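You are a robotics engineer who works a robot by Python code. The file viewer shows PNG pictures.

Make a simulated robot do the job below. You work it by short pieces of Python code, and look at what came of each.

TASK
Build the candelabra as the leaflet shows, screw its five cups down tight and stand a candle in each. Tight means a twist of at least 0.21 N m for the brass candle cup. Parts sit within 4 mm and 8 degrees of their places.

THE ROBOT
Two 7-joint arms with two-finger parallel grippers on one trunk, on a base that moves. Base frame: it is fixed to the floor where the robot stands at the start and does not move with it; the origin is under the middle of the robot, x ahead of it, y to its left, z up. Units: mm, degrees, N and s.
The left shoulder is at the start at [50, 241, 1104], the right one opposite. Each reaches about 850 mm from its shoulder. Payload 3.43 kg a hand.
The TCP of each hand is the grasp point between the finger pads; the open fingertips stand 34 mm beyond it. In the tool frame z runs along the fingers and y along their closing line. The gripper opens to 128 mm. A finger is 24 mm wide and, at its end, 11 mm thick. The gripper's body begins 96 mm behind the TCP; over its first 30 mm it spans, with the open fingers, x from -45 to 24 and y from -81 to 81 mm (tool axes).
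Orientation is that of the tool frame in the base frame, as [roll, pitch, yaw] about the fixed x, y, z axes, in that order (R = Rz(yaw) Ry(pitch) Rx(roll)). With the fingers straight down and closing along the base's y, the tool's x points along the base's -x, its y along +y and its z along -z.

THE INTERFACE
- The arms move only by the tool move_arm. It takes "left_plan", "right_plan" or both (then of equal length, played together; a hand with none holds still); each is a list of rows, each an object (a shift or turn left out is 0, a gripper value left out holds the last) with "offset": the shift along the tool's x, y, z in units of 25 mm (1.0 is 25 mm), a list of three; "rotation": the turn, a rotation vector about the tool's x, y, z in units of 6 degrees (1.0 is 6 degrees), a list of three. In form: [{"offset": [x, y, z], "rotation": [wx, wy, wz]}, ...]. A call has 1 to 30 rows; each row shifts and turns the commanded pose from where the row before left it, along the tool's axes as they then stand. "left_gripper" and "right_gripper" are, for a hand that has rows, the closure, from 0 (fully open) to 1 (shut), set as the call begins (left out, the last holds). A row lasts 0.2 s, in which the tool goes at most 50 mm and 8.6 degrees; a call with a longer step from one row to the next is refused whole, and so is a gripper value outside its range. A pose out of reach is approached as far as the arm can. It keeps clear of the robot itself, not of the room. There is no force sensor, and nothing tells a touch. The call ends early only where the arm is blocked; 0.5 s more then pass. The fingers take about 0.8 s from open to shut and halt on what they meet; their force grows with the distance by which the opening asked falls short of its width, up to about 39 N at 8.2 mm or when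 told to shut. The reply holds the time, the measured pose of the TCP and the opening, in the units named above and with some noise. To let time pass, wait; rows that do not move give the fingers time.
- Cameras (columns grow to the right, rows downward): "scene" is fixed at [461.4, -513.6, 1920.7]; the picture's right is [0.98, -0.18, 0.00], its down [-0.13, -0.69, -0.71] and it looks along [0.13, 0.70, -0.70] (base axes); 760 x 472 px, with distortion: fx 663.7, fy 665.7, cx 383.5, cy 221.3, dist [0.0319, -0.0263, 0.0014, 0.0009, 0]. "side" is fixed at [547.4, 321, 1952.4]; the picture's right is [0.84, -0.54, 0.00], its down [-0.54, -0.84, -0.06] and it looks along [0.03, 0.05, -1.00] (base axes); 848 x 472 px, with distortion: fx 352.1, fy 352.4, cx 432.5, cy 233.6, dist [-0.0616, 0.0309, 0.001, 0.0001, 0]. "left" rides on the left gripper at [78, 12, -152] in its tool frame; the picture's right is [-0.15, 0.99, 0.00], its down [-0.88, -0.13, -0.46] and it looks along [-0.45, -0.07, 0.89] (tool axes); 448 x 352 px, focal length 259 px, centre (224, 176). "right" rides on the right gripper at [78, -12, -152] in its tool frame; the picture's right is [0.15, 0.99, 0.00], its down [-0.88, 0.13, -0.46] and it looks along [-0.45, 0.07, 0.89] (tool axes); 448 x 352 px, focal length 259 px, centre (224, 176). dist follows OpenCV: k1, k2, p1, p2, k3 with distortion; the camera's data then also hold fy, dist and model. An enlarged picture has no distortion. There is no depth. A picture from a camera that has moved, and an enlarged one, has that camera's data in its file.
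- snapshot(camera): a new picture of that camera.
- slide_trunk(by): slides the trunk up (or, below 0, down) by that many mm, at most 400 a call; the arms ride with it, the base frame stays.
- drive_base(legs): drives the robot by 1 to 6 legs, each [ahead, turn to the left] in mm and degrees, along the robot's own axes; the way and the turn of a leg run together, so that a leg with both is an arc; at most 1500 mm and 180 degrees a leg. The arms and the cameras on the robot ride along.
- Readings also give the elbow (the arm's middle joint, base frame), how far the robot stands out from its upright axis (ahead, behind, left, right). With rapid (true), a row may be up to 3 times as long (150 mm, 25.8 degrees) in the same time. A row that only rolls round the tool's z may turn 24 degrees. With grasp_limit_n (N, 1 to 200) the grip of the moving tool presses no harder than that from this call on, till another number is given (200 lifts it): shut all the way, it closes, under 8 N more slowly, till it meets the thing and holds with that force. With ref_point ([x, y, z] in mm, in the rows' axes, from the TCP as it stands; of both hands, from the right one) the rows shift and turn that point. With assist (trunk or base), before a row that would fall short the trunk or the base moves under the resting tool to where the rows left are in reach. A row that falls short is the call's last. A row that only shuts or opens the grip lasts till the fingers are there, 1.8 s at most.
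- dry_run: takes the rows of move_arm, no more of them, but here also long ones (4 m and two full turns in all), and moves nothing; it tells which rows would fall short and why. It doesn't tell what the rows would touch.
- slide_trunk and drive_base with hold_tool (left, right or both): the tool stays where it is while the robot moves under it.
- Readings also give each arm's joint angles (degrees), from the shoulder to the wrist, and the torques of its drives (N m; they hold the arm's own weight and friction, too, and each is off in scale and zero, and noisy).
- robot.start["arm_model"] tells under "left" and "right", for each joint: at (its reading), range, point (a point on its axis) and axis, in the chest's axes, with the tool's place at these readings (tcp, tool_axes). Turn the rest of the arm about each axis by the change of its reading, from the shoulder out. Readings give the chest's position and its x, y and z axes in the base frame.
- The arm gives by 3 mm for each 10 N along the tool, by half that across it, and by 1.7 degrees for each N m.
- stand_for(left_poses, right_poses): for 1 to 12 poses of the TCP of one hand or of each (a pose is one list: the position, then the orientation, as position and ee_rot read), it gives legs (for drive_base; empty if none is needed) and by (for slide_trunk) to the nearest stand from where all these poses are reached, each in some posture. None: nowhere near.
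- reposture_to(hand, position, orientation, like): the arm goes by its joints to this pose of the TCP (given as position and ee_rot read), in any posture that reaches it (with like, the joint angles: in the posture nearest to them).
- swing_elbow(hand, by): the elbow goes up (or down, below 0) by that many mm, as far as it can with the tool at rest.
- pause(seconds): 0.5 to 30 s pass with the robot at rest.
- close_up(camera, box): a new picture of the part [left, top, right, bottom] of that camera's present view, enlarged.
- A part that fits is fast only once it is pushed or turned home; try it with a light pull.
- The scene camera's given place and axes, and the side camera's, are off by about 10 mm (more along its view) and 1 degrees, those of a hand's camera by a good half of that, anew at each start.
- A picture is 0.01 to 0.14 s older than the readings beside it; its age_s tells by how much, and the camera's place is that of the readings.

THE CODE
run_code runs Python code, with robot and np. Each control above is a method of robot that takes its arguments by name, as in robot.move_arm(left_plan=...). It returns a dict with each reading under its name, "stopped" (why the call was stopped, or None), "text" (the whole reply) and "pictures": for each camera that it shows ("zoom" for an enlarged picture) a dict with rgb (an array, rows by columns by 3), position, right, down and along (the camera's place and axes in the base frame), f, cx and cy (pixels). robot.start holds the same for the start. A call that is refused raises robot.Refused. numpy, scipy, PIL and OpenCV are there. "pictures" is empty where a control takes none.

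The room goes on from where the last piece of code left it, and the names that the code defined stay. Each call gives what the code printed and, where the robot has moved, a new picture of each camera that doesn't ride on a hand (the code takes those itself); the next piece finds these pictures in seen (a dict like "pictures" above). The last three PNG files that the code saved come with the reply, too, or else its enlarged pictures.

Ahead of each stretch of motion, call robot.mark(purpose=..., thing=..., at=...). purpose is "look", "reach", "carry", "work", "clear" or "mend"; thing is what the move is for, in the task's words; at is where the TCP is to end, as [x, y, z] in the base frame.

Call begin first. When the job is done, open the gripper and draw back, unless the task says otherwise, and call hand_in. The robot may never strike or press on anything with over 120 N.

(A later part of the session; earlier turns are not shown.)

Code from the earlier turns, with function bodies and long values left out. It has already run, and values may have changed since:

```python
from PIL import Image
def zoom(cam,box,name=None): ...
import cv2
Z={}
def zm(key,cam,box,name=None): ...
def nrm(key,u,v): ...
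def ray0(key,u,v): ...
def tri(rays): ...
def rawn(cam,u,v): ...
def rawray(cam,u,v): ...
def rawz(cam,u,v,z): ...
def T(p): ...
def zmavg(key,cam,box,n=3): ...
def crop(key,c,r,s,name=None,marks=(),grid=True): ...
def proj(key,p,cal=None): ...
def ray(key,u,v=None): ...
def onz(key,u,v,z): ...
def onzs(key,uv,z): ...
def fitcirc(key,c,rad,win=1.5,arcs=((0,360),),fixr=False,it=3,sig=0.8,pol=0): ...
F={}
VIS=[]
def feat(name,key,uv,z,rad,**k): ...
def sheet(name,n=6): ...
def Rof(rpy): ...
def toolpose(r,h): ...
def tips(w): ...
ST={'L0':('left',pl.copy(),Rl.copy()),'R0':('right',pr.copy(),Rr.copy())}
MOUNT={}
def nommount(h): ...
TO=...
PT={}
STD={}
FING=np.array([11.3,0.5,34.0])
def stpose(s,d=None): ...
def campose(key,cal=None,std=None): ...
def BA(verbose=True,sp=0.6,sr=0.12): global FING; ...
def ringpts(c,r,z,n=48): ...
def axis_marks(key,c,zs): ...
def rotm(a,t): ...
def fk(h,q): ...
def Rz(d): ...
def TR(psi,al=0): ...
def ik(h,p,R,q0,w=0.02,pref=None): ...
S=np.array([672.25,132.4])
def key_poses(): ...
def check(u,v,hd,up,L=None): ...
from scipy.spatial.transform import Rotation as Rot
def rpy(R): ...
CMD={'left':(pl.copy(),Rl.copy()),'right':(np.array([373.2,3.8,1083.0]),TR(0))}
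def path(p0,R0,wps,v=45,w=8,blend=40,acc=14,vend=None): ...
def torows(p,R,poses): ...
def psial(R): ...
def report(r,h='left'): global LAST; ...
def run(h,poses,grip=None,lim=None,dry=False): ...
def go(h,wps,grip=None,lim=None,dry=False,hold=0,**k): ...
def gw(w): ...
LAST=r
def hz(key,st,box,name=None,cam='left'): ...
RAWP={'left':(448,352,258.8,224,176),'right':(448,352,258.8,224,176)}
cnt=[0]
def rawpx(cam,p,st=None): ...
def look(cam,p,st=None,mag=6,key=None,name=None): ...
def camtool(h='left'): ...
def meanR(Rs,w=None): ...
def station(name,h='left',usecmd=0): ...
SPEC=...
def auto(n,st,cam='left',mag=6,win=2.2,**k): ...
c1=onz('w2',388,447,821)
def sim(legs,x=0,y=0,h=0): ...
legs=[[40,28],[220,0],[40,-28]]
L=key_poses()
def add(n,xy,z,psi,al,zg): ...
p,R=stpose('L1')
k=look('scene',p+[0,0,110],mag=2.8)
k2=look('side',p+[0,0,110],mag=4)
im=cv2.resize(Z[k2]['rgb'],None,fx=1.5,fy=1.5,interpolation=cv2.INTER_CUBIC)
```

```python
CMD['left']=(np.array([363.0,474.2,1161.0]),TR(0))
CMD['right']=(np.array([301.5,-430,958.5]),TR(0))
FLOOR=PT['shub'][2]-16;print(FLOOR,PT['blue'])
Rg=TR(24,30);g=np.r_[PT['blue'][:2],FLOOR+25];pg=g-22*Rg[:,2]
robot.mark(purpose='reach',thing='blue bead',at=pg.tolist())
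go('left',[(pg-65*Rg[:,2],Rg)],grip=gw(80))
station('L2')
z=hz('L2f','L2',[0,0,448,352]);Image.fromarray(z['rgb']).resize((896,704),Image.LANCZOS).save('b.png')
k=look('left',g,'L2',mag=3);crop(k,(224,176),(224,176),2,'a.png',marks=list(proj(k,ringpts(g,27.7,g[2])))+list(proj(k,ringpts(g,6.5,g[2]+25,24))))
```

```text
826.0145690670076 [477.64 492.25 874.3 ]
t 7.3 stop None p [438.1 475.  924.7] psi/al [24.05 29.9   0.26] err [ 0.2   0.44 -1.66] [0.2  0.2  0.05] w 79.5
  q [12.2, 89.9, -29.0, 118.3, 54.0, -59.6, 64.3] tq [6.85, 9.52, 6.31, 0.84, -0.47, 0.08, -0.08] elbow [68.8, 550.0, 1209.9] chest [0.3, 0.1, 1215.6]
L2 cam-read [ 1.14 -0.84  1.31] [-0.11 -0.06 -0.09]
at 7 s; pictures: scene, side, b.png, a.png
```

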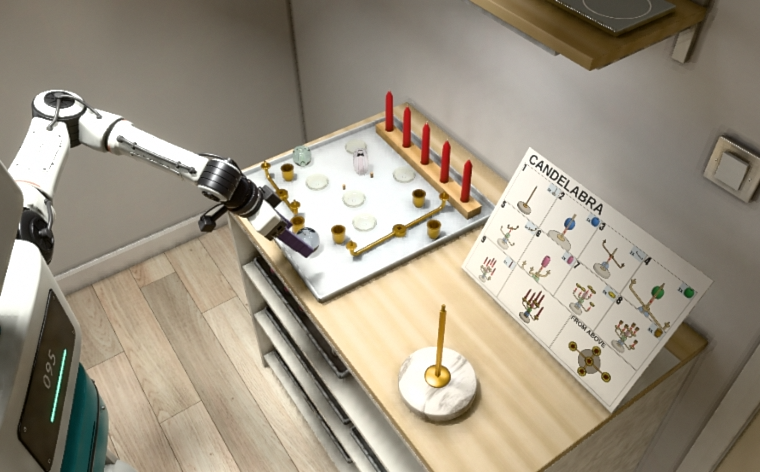

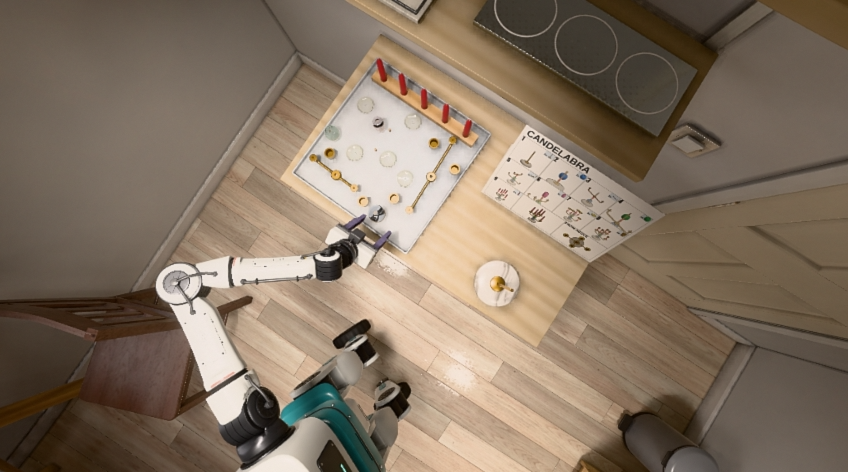

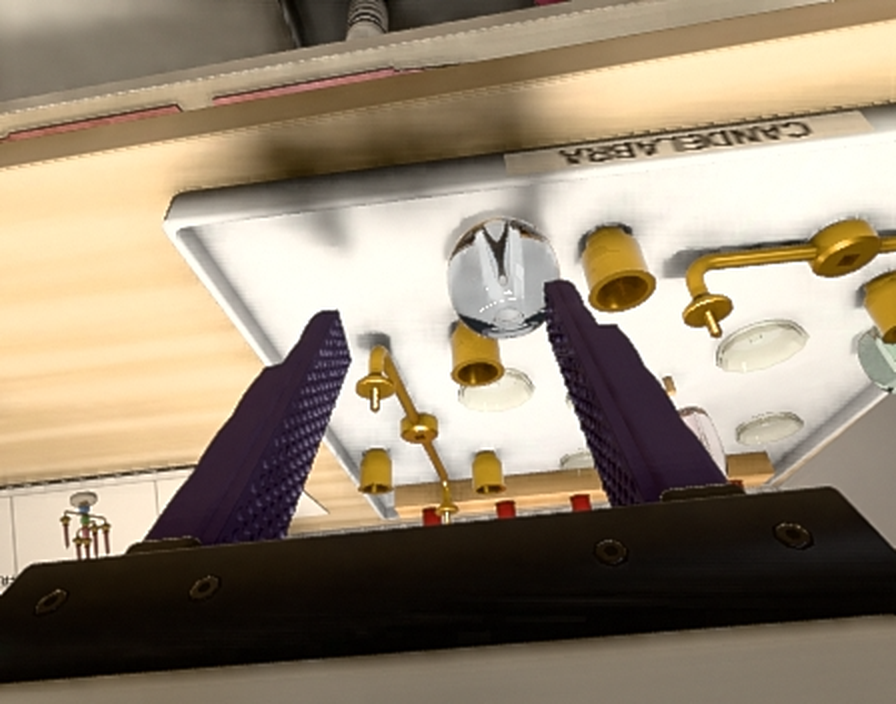

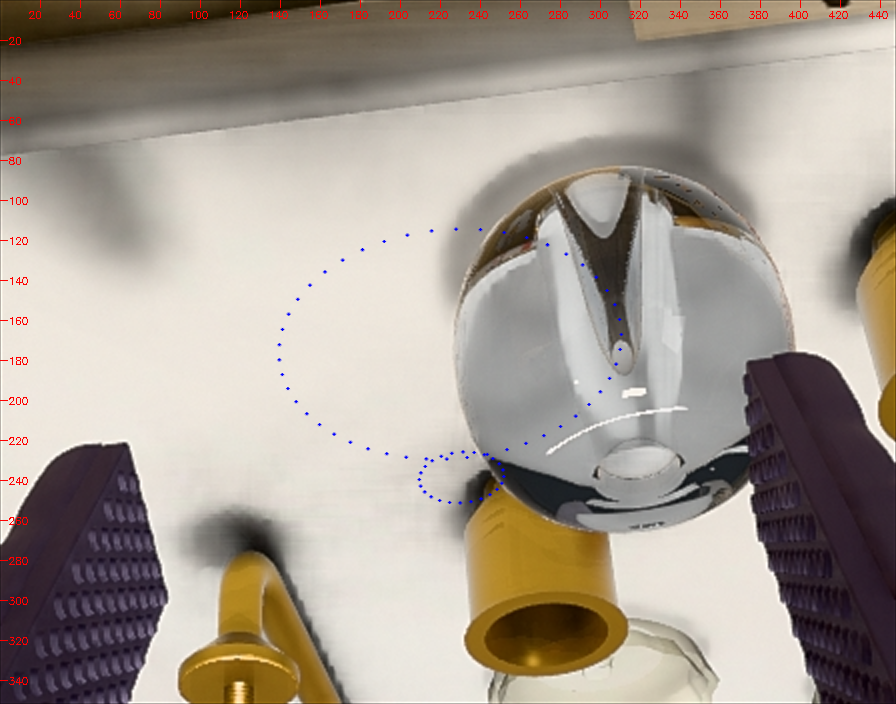

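```python
zm('t2b','side',[340,155,481,234]);zm('t1b','side',[295,115,436,194]);zm('s2b','scene',[280,195,407,274]);zm('t4b','side',[430,245,571,324])
d=lambda a,b:np.clip(np.abs(Z[a]['rgb'].astype(int)-Z[b]['rgb'])*3,0,255).astype(np.uint8)
Image.fromarray(np.vstack([np.hstack([Z['t2b']['rgb'],d('t2','t2b')]),np.hstack([d('t1','t1b'),d('t4','t4b')])])).save('a.png')
Image.fromarray(Z['s2b']['rgb']).save('b.png')
kb=k
```

```text
at 7 s; pictures: a.png, b.png
```

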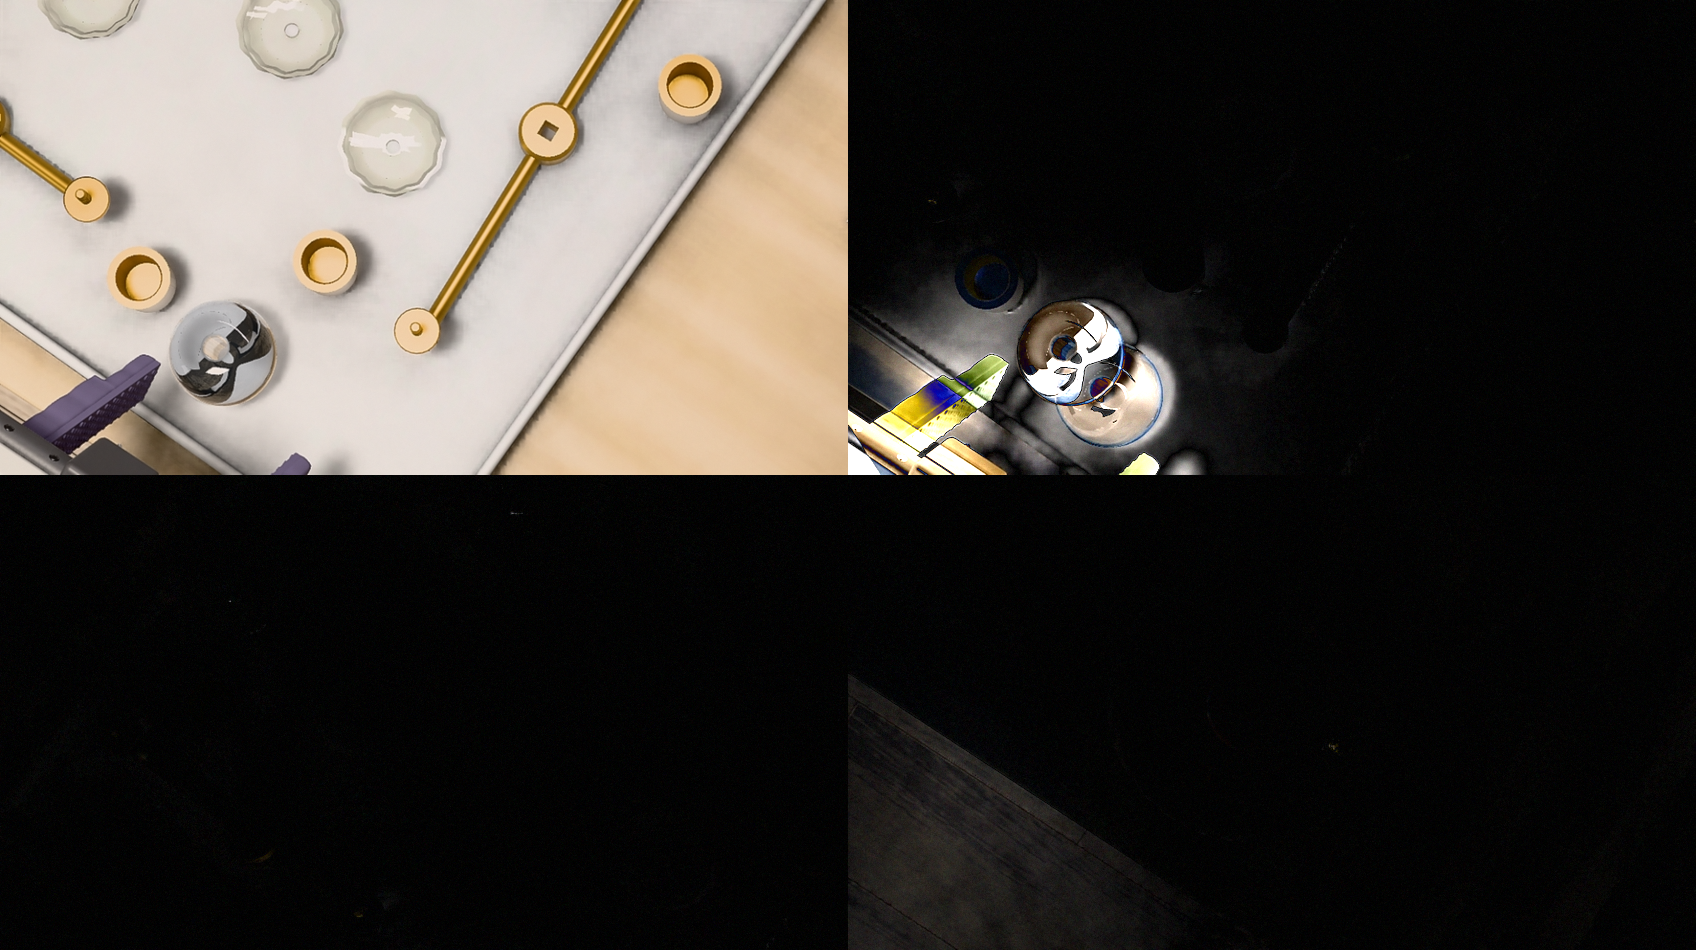

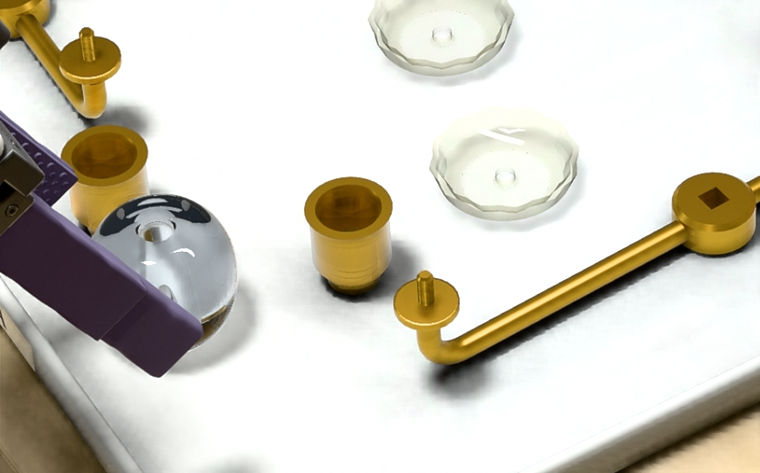

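```python
F.pop('blue');PT.pop('blue')
for n in ('cup2','cup3','lA','sB','lhub','shub'): auto(n,'L2')
feat('blue','s2b',(156,231),875,6.5,win=1.2);feat('blue','t2b',(216,349),875,6.5,win=1.2);feat('blue',kb,(319,235),875,7,win=1.2)
sheet('a.png',5)
BA();print(PT['blue'])
```

```text
cup2 le11 [220.21 174.08] r 12.32 e 0.05
cup3 le12 [222.74 173.86] r 12.26 e 0.07
lA le13 [224.98 175.35] r 11.45 e 0.11
sB le14 [221.9  173.68] r 11.63 e 0.10
lhub le15 [228.76 176.28] r 13.82 e 0.14
shub le16 [305.33 173.33] r 14.02 e 0.06
blue s2b [155.45 229.25] r 6.40 e 0.13
blue t2b [216.67 348.58] r 6.68 e 0.23
blue le10 [319.45 237.43] r 7.26 e 0.21
cost 34.751969679106956 99
scene [ 3.23  1.53 17.7   0.04 -0.54  0.34] [2.31 2.7  3.39 0.1  0.1  0.1 ]
side [ 3.42 -0.57  0.77 -0.28  0.05 -0.31] [2.8  2.81 2.5  0.15 0.16 0.11]
left [ 2.98 -2.67 -4.9   0.01 -0.53 -0.44] [0.59 0.58 0.86 0.14 0.15 0.08]
right [-0.  0. -0. -0.  0. -0.] [3.85 3.85 6.6  0.38 0.39 0.39]
fing [11.61  0.52 34.  ]
L0 [ 0.04 -0.15 -0.15  0.09  0.04 -0.01]
R0 [-0.08 -0.11  0.04 -0.    0.    0.  ]
L1 [ 0.12 -0.05 -0.1  -0.04 -0.01  0.07]
L2 [-0.13  0.3   0.25 -0.04 -0.06 -0.08]
big: [('d1', 't1', [-0.07, 0.75]), ('d3', 'L0a', [-0.14, -0.73]), ('d4', 's3', [0.0, 0.77]), ('tip', 'gS', [-0.47, -1.71])]
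[472.28 519.67 875.54]
at 7 s; pictures: a.png
```

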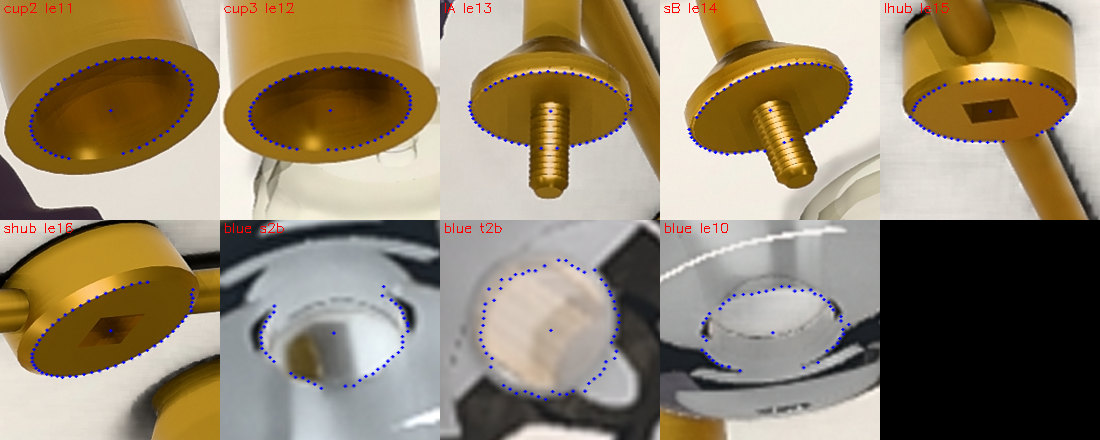

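```python
def handboxes(w):
    B=[]
    for s in(1,-1):
        for (t,z0,z1,hw) in ((11,8,34,12),(16,-70,8,13),(17,-96,-70,14)):
            y=sorted([s*w/2,s*(w/2+t)]);B.append(('fing',[-hw,y[0],z0],[hw,y[1],z1]))
    B+= [('body',[-24,-70,-150],[24,70,-96]),('box',[-45,-20,-150],[0,20,-96]),('wrist',[-38,-42,-275],[38,42,-150]),('cam',[30,-8,-190],[100,32,-150])]
    return B
def cylpts(c,r,z0,z1,dz=4):
    zs=np.linspace(z0,z1,max(2,int((z1-z0)/dz)+1));return np.vstack([ringpts(c,r,z,24) for z in zs]+[ringpts(c,r/2,z1,12)])
def segpts(a,b,r):
    P_=np.linspace(a,b,int(np.linalg.norm(np.array(a)-b)/4)+2);return np.vstack([P_+d for d in ([0,0,r],[r,0,0],[-r,0,0],[0,r,0],[0,-r,0])])
FLOOR=PT['shub'][2]-16
def armpts(h,a,b): 
    z=h[2]-8;return np.vstack([cylpts(h,16,z-8,z+8),segpts([*a[:2],z],[*b[:2],z],4.5)]+[cylpts(e,12,z+25,z+34) for e in(a,b)]+[cylpts(e,4.5,z,z+48) for e in(a,b)])
def trayobs():
    O={}
    for i in range(1,6):
        O['cup%d'%i]=cylpts(PT['cup%d'%i],16.5,FLOOR,FLOOR+36);O['d%d'%i]=cylpts(PT['d%d'%i],28.5,FLOOR+6,FLOOR+12);O['c%d'%i]=cylpts(PT['c%d'%i],10.5,FLOOR,FLOOR+148)
    O['blue']=cylpts(PT['blue'],27.7,FLOOR,FLOOR+48);O['green']=cylpts(PT['green'],24,FLOOR,FLOOR+44);O['pink']=cylpts(PT['pink'],19,FLOOR,FLOOR+62)
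    for n in('peg1','peg2'): O[n]=cylpts(PT[n],3.5,FLOOR,FLOOR+13)
    O['short']=armpts(PT['shub'],PT['sA'],PT['sB']);O['long']=armpts(PT['lhub'],PT['lA'],PT['lB'])
    O['rack']=np.vstack([segpts([693.6,911.2,z],[843.5,540.8,z],0) for z in(FLOOR+25,FLOOR+12)])
    c=[onz('t2',486,490,FLOOR+12) for _ in(0,)]
    return O
OB=trayobs()
rim=[onz('L1f',*np.array(uv)/2,FLOOR+12) for uv in((363,325),(822,74),(497,515),(893,410))];print([T(x) for x in rim])
OB['rim']=np.vstack([segpts(rim[0],rim[1],2),segpts(rim[0],rim[0]+(rim[2]-rim[0])*1.8,2),segpts(rim[1],rim[1]+(rim[3]-rim[1])*1.3,2)])
def clear(p,R,w,skip=(),O=None,n=3):
    out=[];B=handboxes(w)
    for name,X in (O or OB).items():
        if name in skip: continue
        q=(X-p)@R
        if np.linalg.norm(q,axis=1).min()>330: continue
        d=[(np.linalg.norm(np.maximum(np.maximum(np.array(a)-q,q-np.array(b)),0),axis=1).min(),bn) for bn,a,b in B]
        m=min(d);out.append((round(float(m[0]),1),name,m[1]))
    return sorted(out)[:n]
g=np.r_[PT['blue'][:2],FLOOR+25]
for psi in (-45,-35,-25,24,55,62,68,75):
    R=TR(psi,30);print(psi,clear(g-23*R[:,2],R,72,['blue']))
```

```text
[array([588.7 , 140.16, 837.76]), array([606.86, 587.82, 837.76]), array([883.4 , 127.28, 837.76]), array([976.16, 569.49, 837.76])]
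-45 [(1.5, 'rim', 'fing'), (11.7, 'cup2', 'fing'), (12.5, 'cup3', 'fing')]
-35 [(4.3, 'rim', 'fing'), (5.9, 'cup2', 'fing'), (19.5, 'cup3', 'fing')]
-25 [(0.0, 'cup2', 'fing'), (8.0, 'rim', 'fing'), (27.3, 'cup3', 'fing')]
24 [(0.0, 'cup2', 'fing'), (32.8, 'rim', 'fing'), (39.8, 'cup3', 'fing')]
55 [(5.0, 'cup2', 'fing'), (14.5, 'rim', 'fing'), (17.9, 'cup3', 'fing')]
62 [(10.0, 'cup2', 'fing'), (10.9, 'rim', 'fing'), (12.9, 'cup3', 'fing')]
68 [(8.2, 'rim', 'fing'), (9.3, 'cup3', 'fing'), (14.0, 'cup2', 'fing')]
75 [(5.4, 'rim', 'fing'), (6.8, 'cup3', 'fing'), (18.5, 'cup2', 'fing')]
at 7 s; pictures: none, as the robot has not moved
```

```python
def pathclear(ps,w,skip=(),O=None):
    best={}
    for p,R in ps:
        for d,n,b in clear(p,R,w,skip,O,n=6):
            if n not in best or d<best[n][0]: best[n]=(d,n,b)
    return sorted(best.values())[:4]
Rg=TR(62,30);pg=g-23*Rg[:,2]
wps=[(pg-55*Rg[:,2],Rg),(pg,Rg,18)]
ps=path(*CMD['left'],wps,blend=18);print(len(ps),pathclear(ps,72))
print(robot.dry_run(left_plan=torows(*CMD['left'],ps))['text'])
robot.mark(purpose='reach',thing='blue bead',at=pg.tolist())
run('left',ps,grip=gw(72))
station('L3')
k=look('left',g,'L3',mag=2);crop(k,(224,176),(224,176),2,'a.png',marks=list(proj(k,ringpts(g,27.7,g[2])))+list(proj(k,ringpts(g,6.5,g[2]+25,24))))
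k=look('scene',g);Image.fromarray(Z[k]['rgb']).save('b.png')
```

```text
11 [(8.3, 'blue', 'fing'), (10.0, 'cup2', 'fing'), (10.9, 'rim', 'fing'), (12.9, 'cup3', 'fing')]
every row is in reach
t 9.9 stop None p [467.5 510.  870.5] psi/al [61.95 29.9   0.09] err [ 0.62  0.48 -0.18] [-0.05  0.12 -0.05] w 71.9
  q [24.2, 61.8, -31.4, 100.2, 34.3, -88.3, 85.8] tq [8.73, 8.01, 5.89, 2.89, -0.59, 0.08, -0.05] elbow [130.4, 508.1, 1079.2] chest [0.3, 0.1, 1215.6]
L3 cam-read [-0.12 -0.9   1.05] [ 0.09  0.02 -0.16]
at 10 s; pictures: scene, side, a.png, b.png
```

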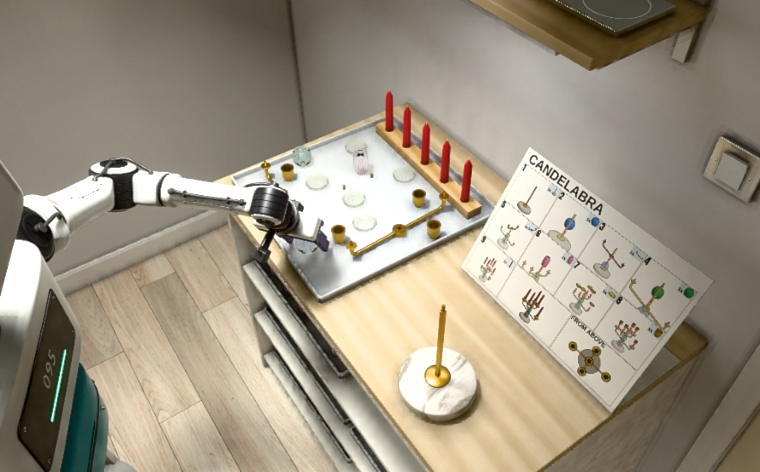

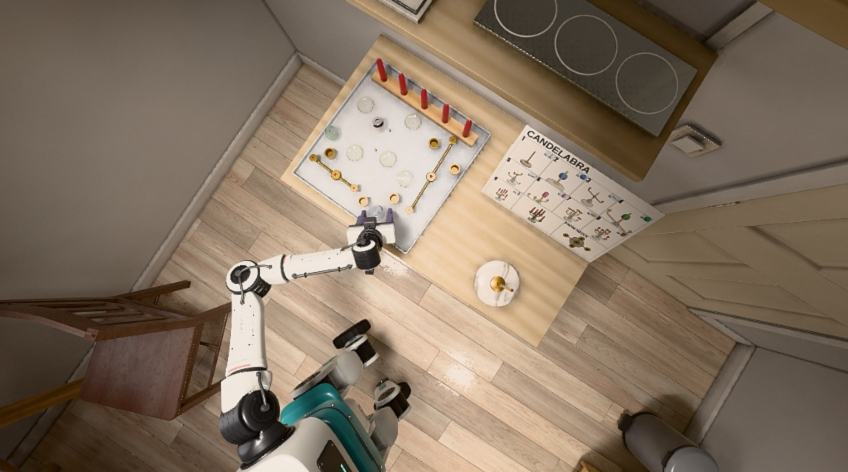

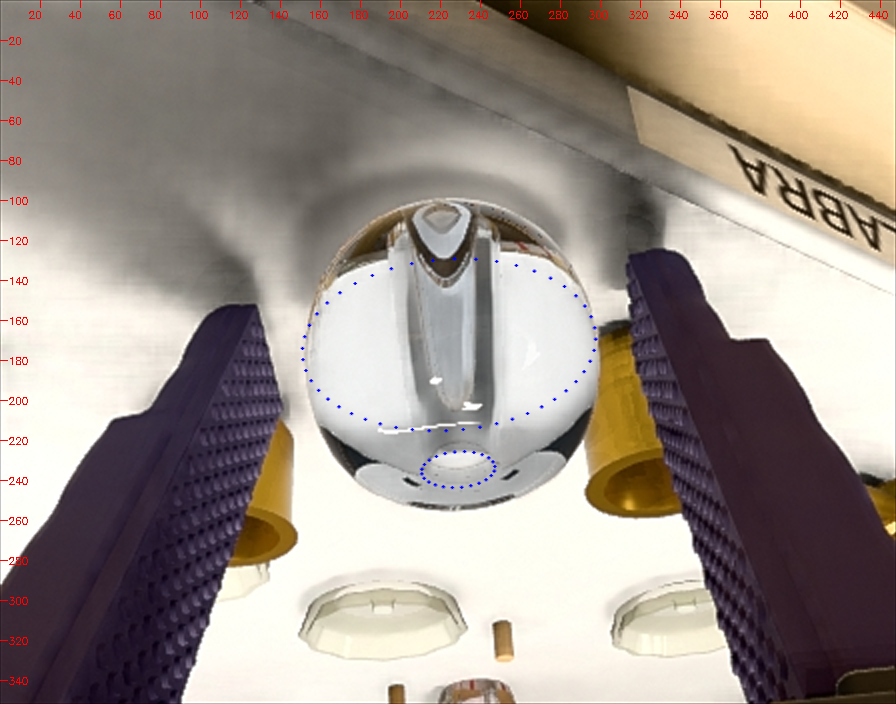

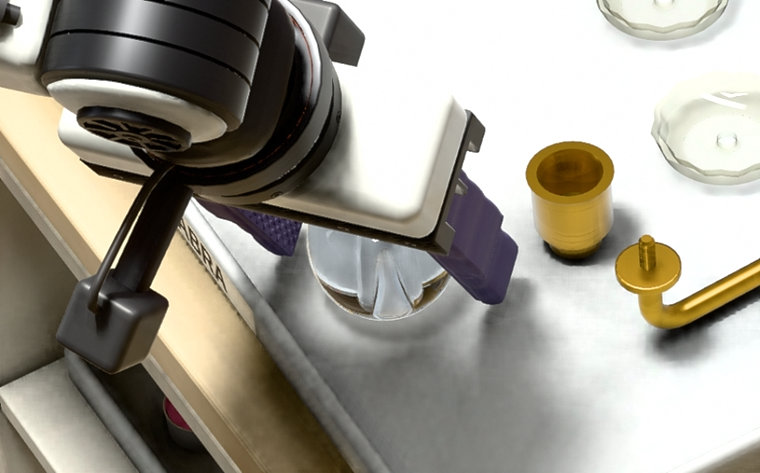

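```python
auto('peg1','L3');VIS.clear()
def grip(w=None,lim=None,h='left',n=1):
    return run(h,[CMD[h]]*n,grip=1.0 if w is None else gw(w),lim=lim)
Rc=TR(-40,30);pc=np.array([378,30,1140.])-23*Rc[:,2]
wps=[(pg+[0,0,90],Rg),(np.array([440,330,1100.]),TR(25,30)),(pc,Rc)]
ps=path(*CMD['left'],wps,blend=70);print(len(ps),robot.dry_run(left_plan=torows(*CMD['left'],ps))['text'])
robot.mark(purpose='reach',thing='blue bead',at=pg.tolist())
grip(lim=15)
station('L4')
k=look('left',g,'L4',mag=2.5);crop(k,(224,176),(224,176),2,'a.png',marks=list(proj(k,ringpts(g,27.7,g[2])))+list(proj(k,ringpts(g,6.5,g[2]+25,24))));kb0=k
```

```text
peg1 le19 [225.07 182.57] r 3.74 e 0.23
18 every row is in reach
t 11.3 stop None p [466.9 510.6 871.9] psi/al [61.95 29.9   0.09] err [0.02 1.08 1.22] [-0.05  0.12 -0.05] w 55.6
  q [24.2, 61.8, -31.3, 100.4, 34.3, -88.3, 85.8] tq [8.87, 8.18, 6.02, 2.52, -0.49, 0.13, -0.09] elbow [129.0, 510.3, 1081.5] chest [0.3, 0.1, 1215.6]
L4 cam-read [-0.15  0.66 -0.7 ] [ 0.16  0.02 -0.04]
at 11 s; pictures: scene, side, a.png
```

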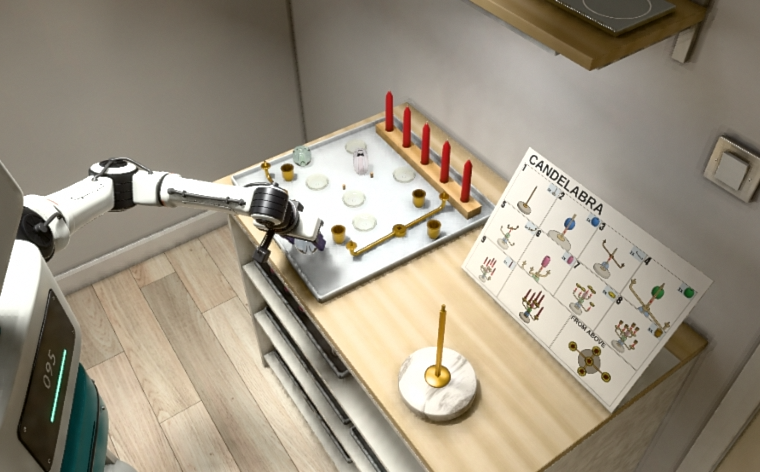

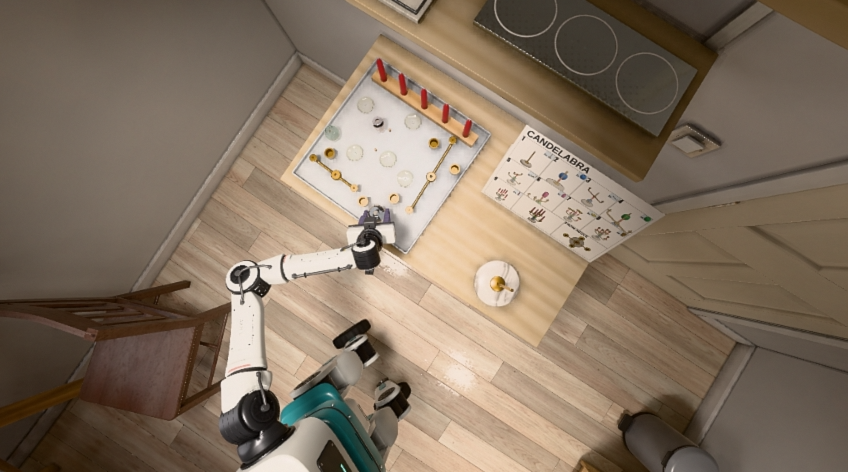

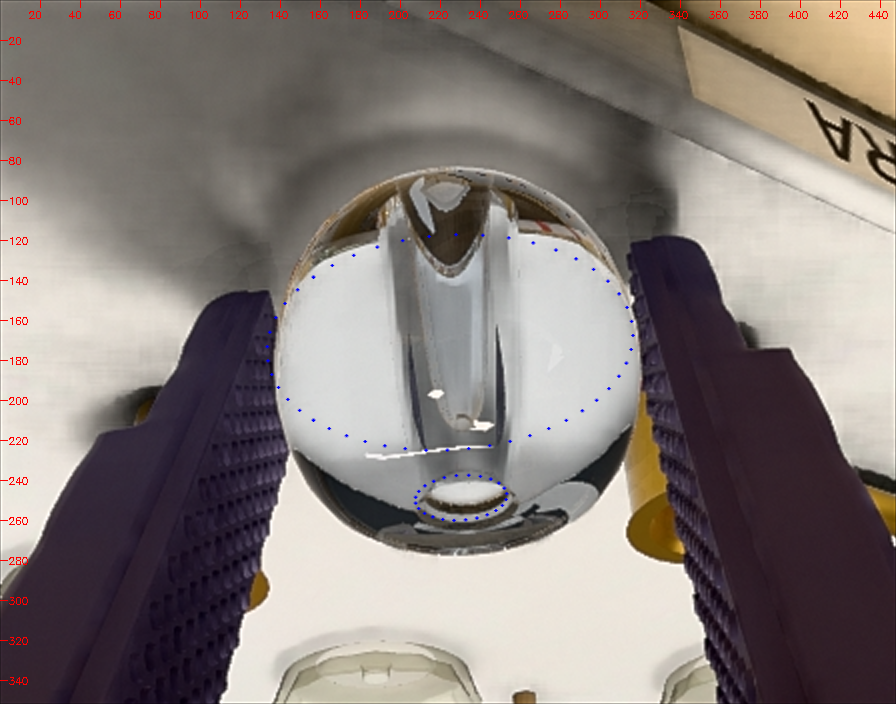

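```python
robot.mark(purpose='carry',thing='blue bead',at=[655,150,1160])
run('left',ps)
k=zm('chk','left',Z[kb0]['box']);Image.fromarray(np.hstack([Z[kb0]['rgb'],Z['chk']['rgb']])).resize((1792,704),Image.BICUBIC).save('a.png')
```

```text
t 15.4 stop None p [ 368.1   38.6 1159.9] psi/al [-40.    29.9   -0.35] err [-1.09  1.21 -0.02] [-0.2  0.3  0. ] w 55.3
  q [94.2, 30.8, -59.5, 128.0, 87.8, -97.1, 56.4] tq [11.33, -0.2, 5.72, -1.63, -0.72, 0.47, -0.08] elbow [325.3, 385.6, 1245.6] chest [0.1, 1.0, 1211.7]
at 15 s; pictures: scene, side, a.png
```

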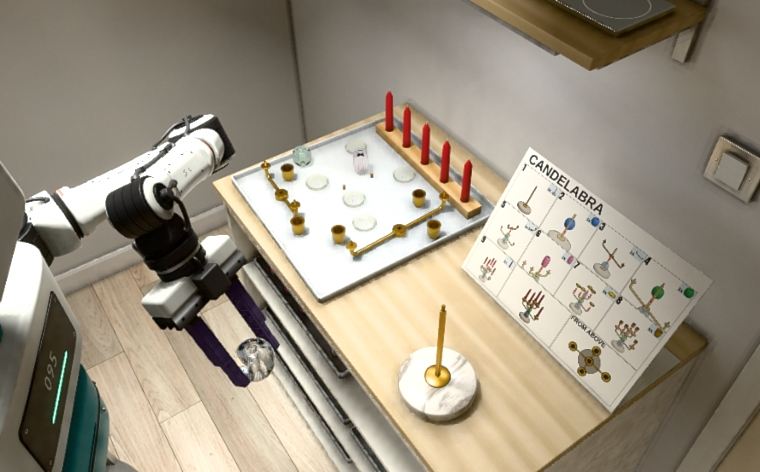

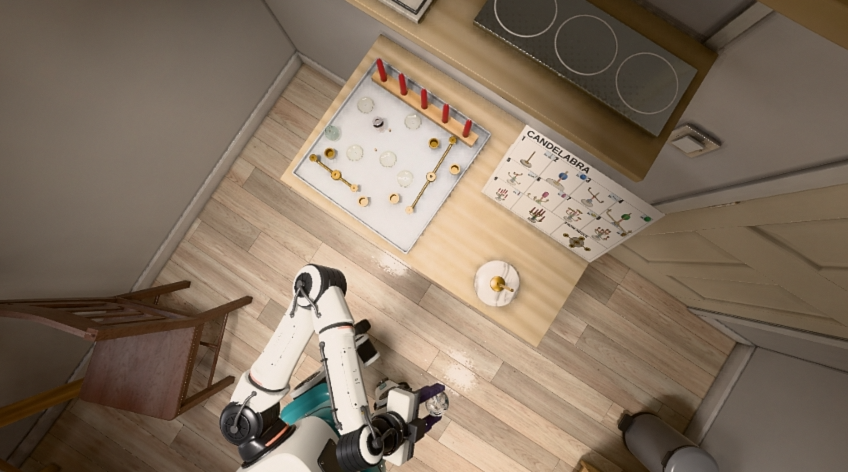

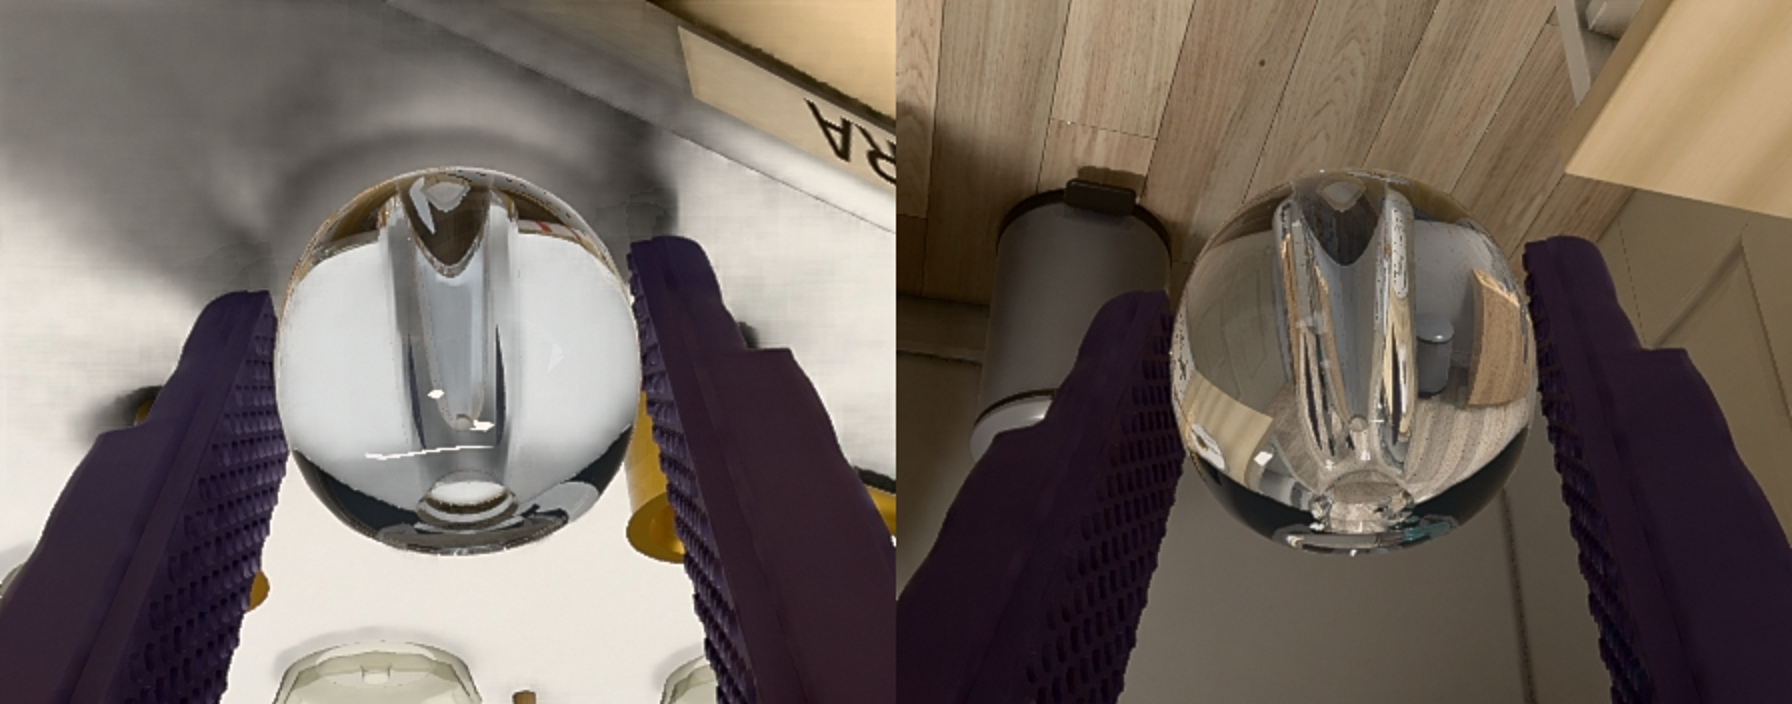

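```python
station('L5',usecmd=1)
p,R=stpose('L5');w=55.3
ks=look('scene',p+20*R[:,2]);kt=look('side',p+20*R[:,2])
def tipw(st,w):
    p,R=stpose(st);return np.array([p+R@[sx*FING[0],sy*(w/2+FING[1]),FING[2]] for sy in(-1,1) for sx in(1,-1)])
a=crop(ks,(380,236),(150,120),3,marks=proj(ks,tipw('L5',w)));b=crop(kt,proj(kt,p+20*R[:,2]).round(),(150,120),3,marks=proj(kt,tipw('L5',w)))
Image.fromarray(np.hstack([a,b])).save('a.png');print(proj(ks,tipw('L5',w)),proj(kt,tipw('L5',w)))
robot.mark(purpose='carry',thing='blue bead',at=[640,160,1160])
r=robot.drive_base(legs=legs);print(r['text']);LAST=r
```

```text
L5 cam-read [1.41 0.12 1.14] [-0.   -0.08  0.01]
[[305.59 371.73]
 [369.19 381.93]
 [456.43 188.65]
 [520.15 195.4 ]] [[409.28 292.31]
 [461.5  312.75]
 [427.64 144.87]
 [479.9  163.05]]
t: 19.9
left_position: [635.4, 171.4, 1160.2]
left_ee_rot: [179.9, 29.9, 141.3]
left_width: 55.3
left_joint angles: [94.4, 30.6, -59.7, 128.0, 87.7, -97.4, 56.5]
left_joint torques: [11.21, -0.5, 6.17, -1.63, -0.68, 0.45, -0.12]
left_elbow: [585.4, 515.6, 1241.8]
right_position: [578.9, -297.5, 959.0]
right_ee_rot: [-180.0, 0.1, -178.7]
right_width: 127.8
right_joint angles: [83.8, 98.2, -87.9, 125.6, -91.6, 86.2, -152.5]
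right_joint torques: [3.07, 1.36, 5.16, 0.69, -0.08, 0.12, 0.06]
right_elbow: [306.0, -424.1, 1214.5]
trunk travel left (down, up): [-383.0, 18.0]
robot x, y, heading: [271.4, 127.3, 1.2]
stands out: [414.0, 280.0, 453.0, 610.0]
chest position: [268.6, 126.5, 1211.9]
chest axes: [[0.9998, 0.0216, -0.0001], [-0.0216, 0.9998, -0.0004], [0.0001, 0.0004, 1.0]]
at 20 s; pictures: scene, side, a.png
```

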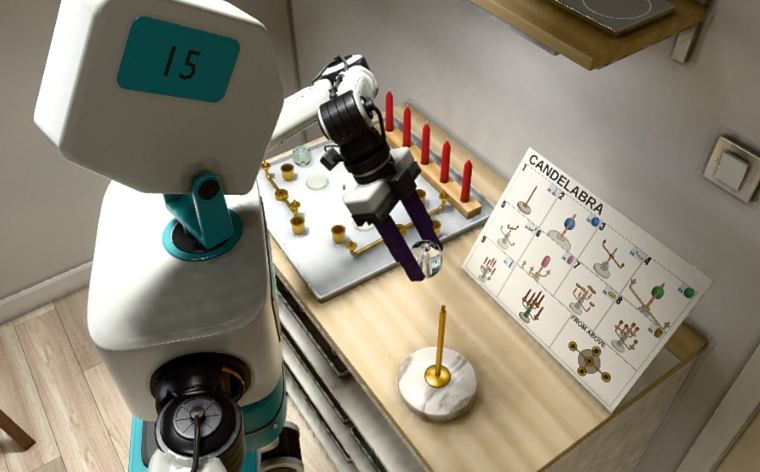

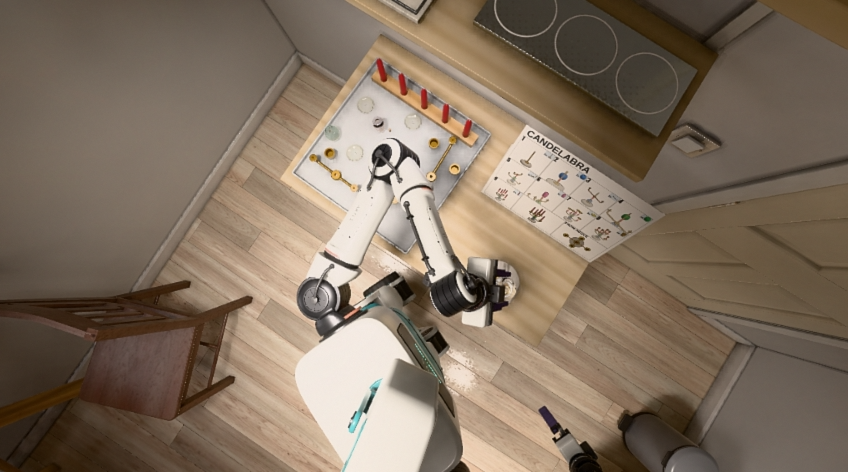

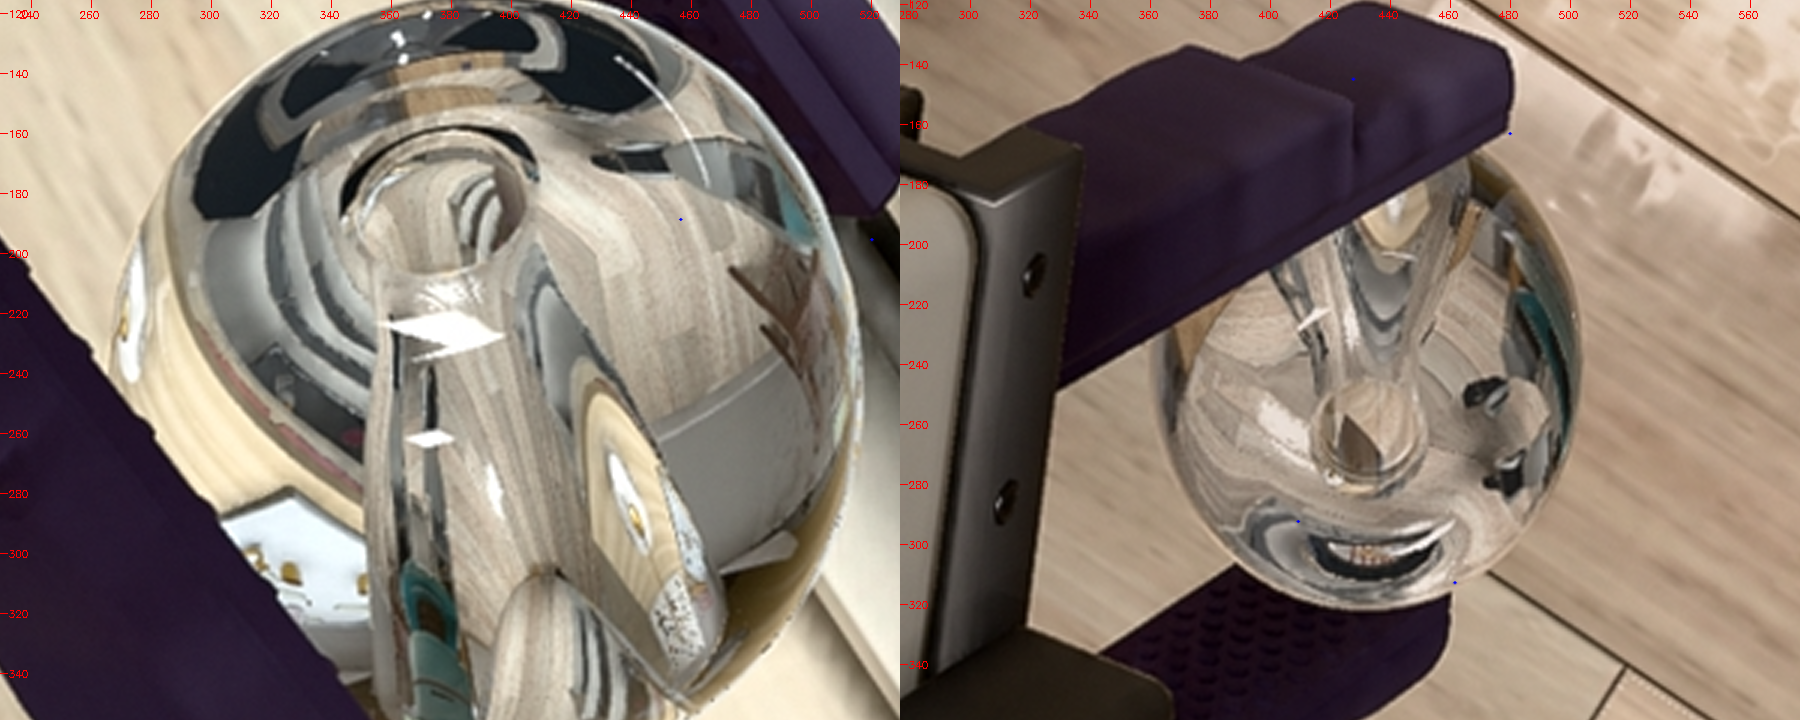

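```python
TO+= [(ks,'L5',-1,1,55.3,(522,188),.4),(kt,'L5',-1,1,55.3,(479.5,162.3),.4)]
station('M1');CMD['left']=(ST['M1'][1].copy(),ST['M1'][2].copy());CMD['right']=toolpose(LAST,'right')
p,R=stpose('M1')
ks=look('scene',p+20*R[:,2]);kt=look('side',p+20*R[:,2])
a=crop(ks,(380,236),(175,175),2,marks=proj(ks,tipw('M1',w)));b=crop(kt,proj(kt,p+20*R[:,2]).round(),(116.7,116.7),3,marks=proj(kt,tipw('M1',w)))
Image.fromarray(np.hstack([a,b[:700]])).save('a.png');print(proj(ks,tipw('M1',w)),proj(kt,tipw('M1',w)))
kh=look('left',PT['stem'],'M1');kf=look('left',PT['foot'],'M1');hz('M1f','M1',[0,0,448,352])
Image.fromarray(np.hstack([crop(kh,(224,176),(224,176),2,marks=[proj(kh,PT['stem'])]),crop('M1f',(224,176),(224,176),2,marks=proj('M1f',[PT['stem'],PT['foot']]))])).save('b.png');print(proj(kh,PT['stem']))
```

```text
M1 cam-read [0.72 0.49 0.32] [ 0.06  0.04 -0.  ]
[[323.7  354.68]
 [395.74 353.27]
 [417.96 211.33]
 [488.94 207.9 ]] [[400.61 302.95]
 [457.8  312.32]
 [413.91 160.13]
 [471.07 167.42]]
[227.   180.86]
at 20 s; pictures: a.png, b.png
```

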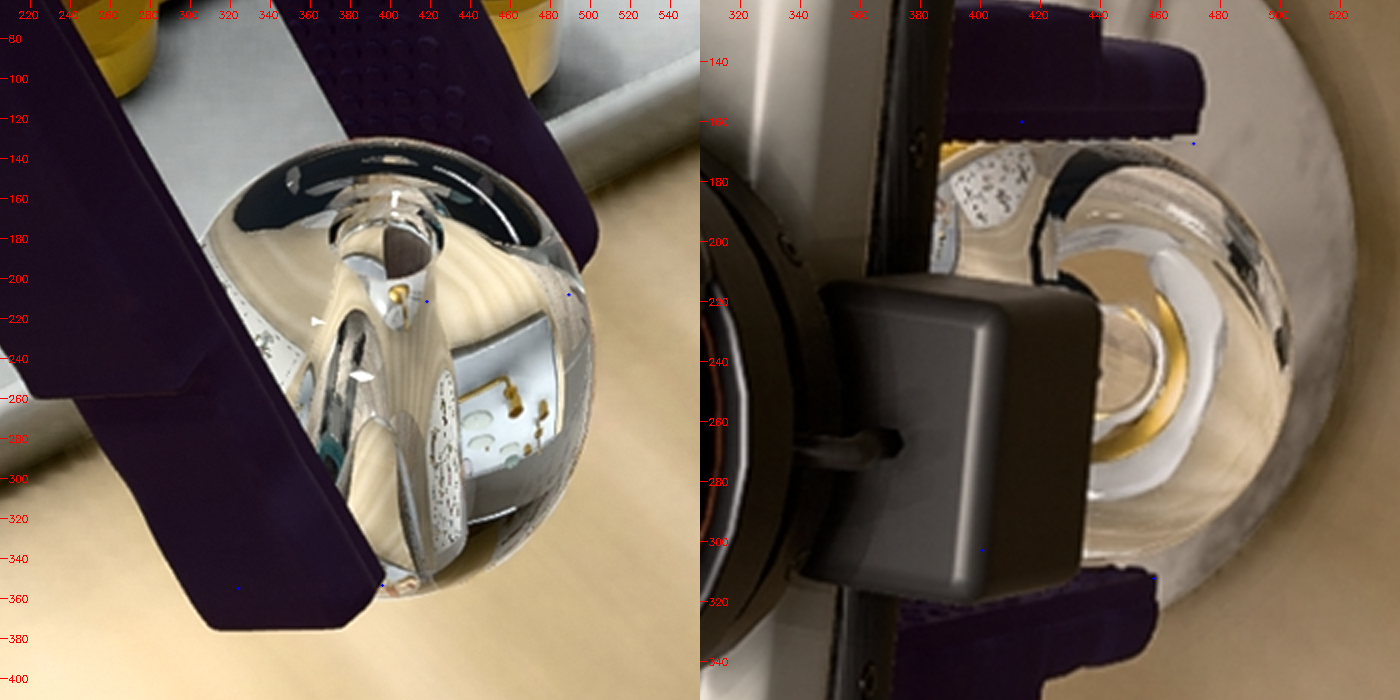

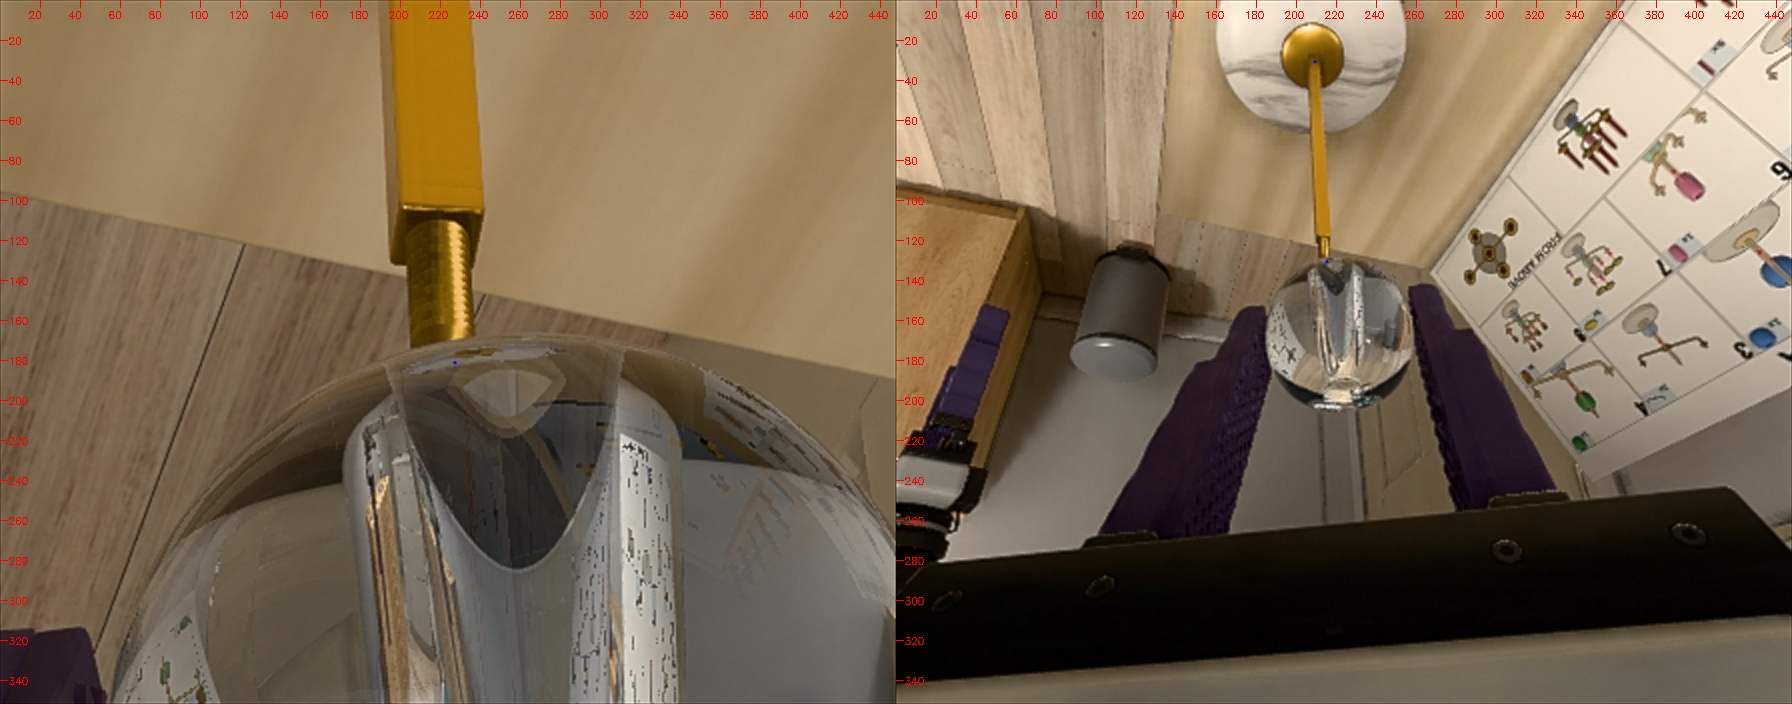

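```python
a=crop(kh,(220,130),(50,50),7);b=crop(kf,proj(kf,PT['foot']).round(),(50,50),7,marks=[proj(kf,PT['foot'])])
Image.fromarray(np.hstack([a,b])).save('a.png')
a=crop(ks,(390,350),(25,25),8);b=crop(kt,(465,165),(25,25),8);c=crop(kt,(452,312),(25,25),8)
Image.fromarray(np.hstack([a,b,c])).save('b.png')
```

```text
at 20 s; pictures: a.png, b.png
```

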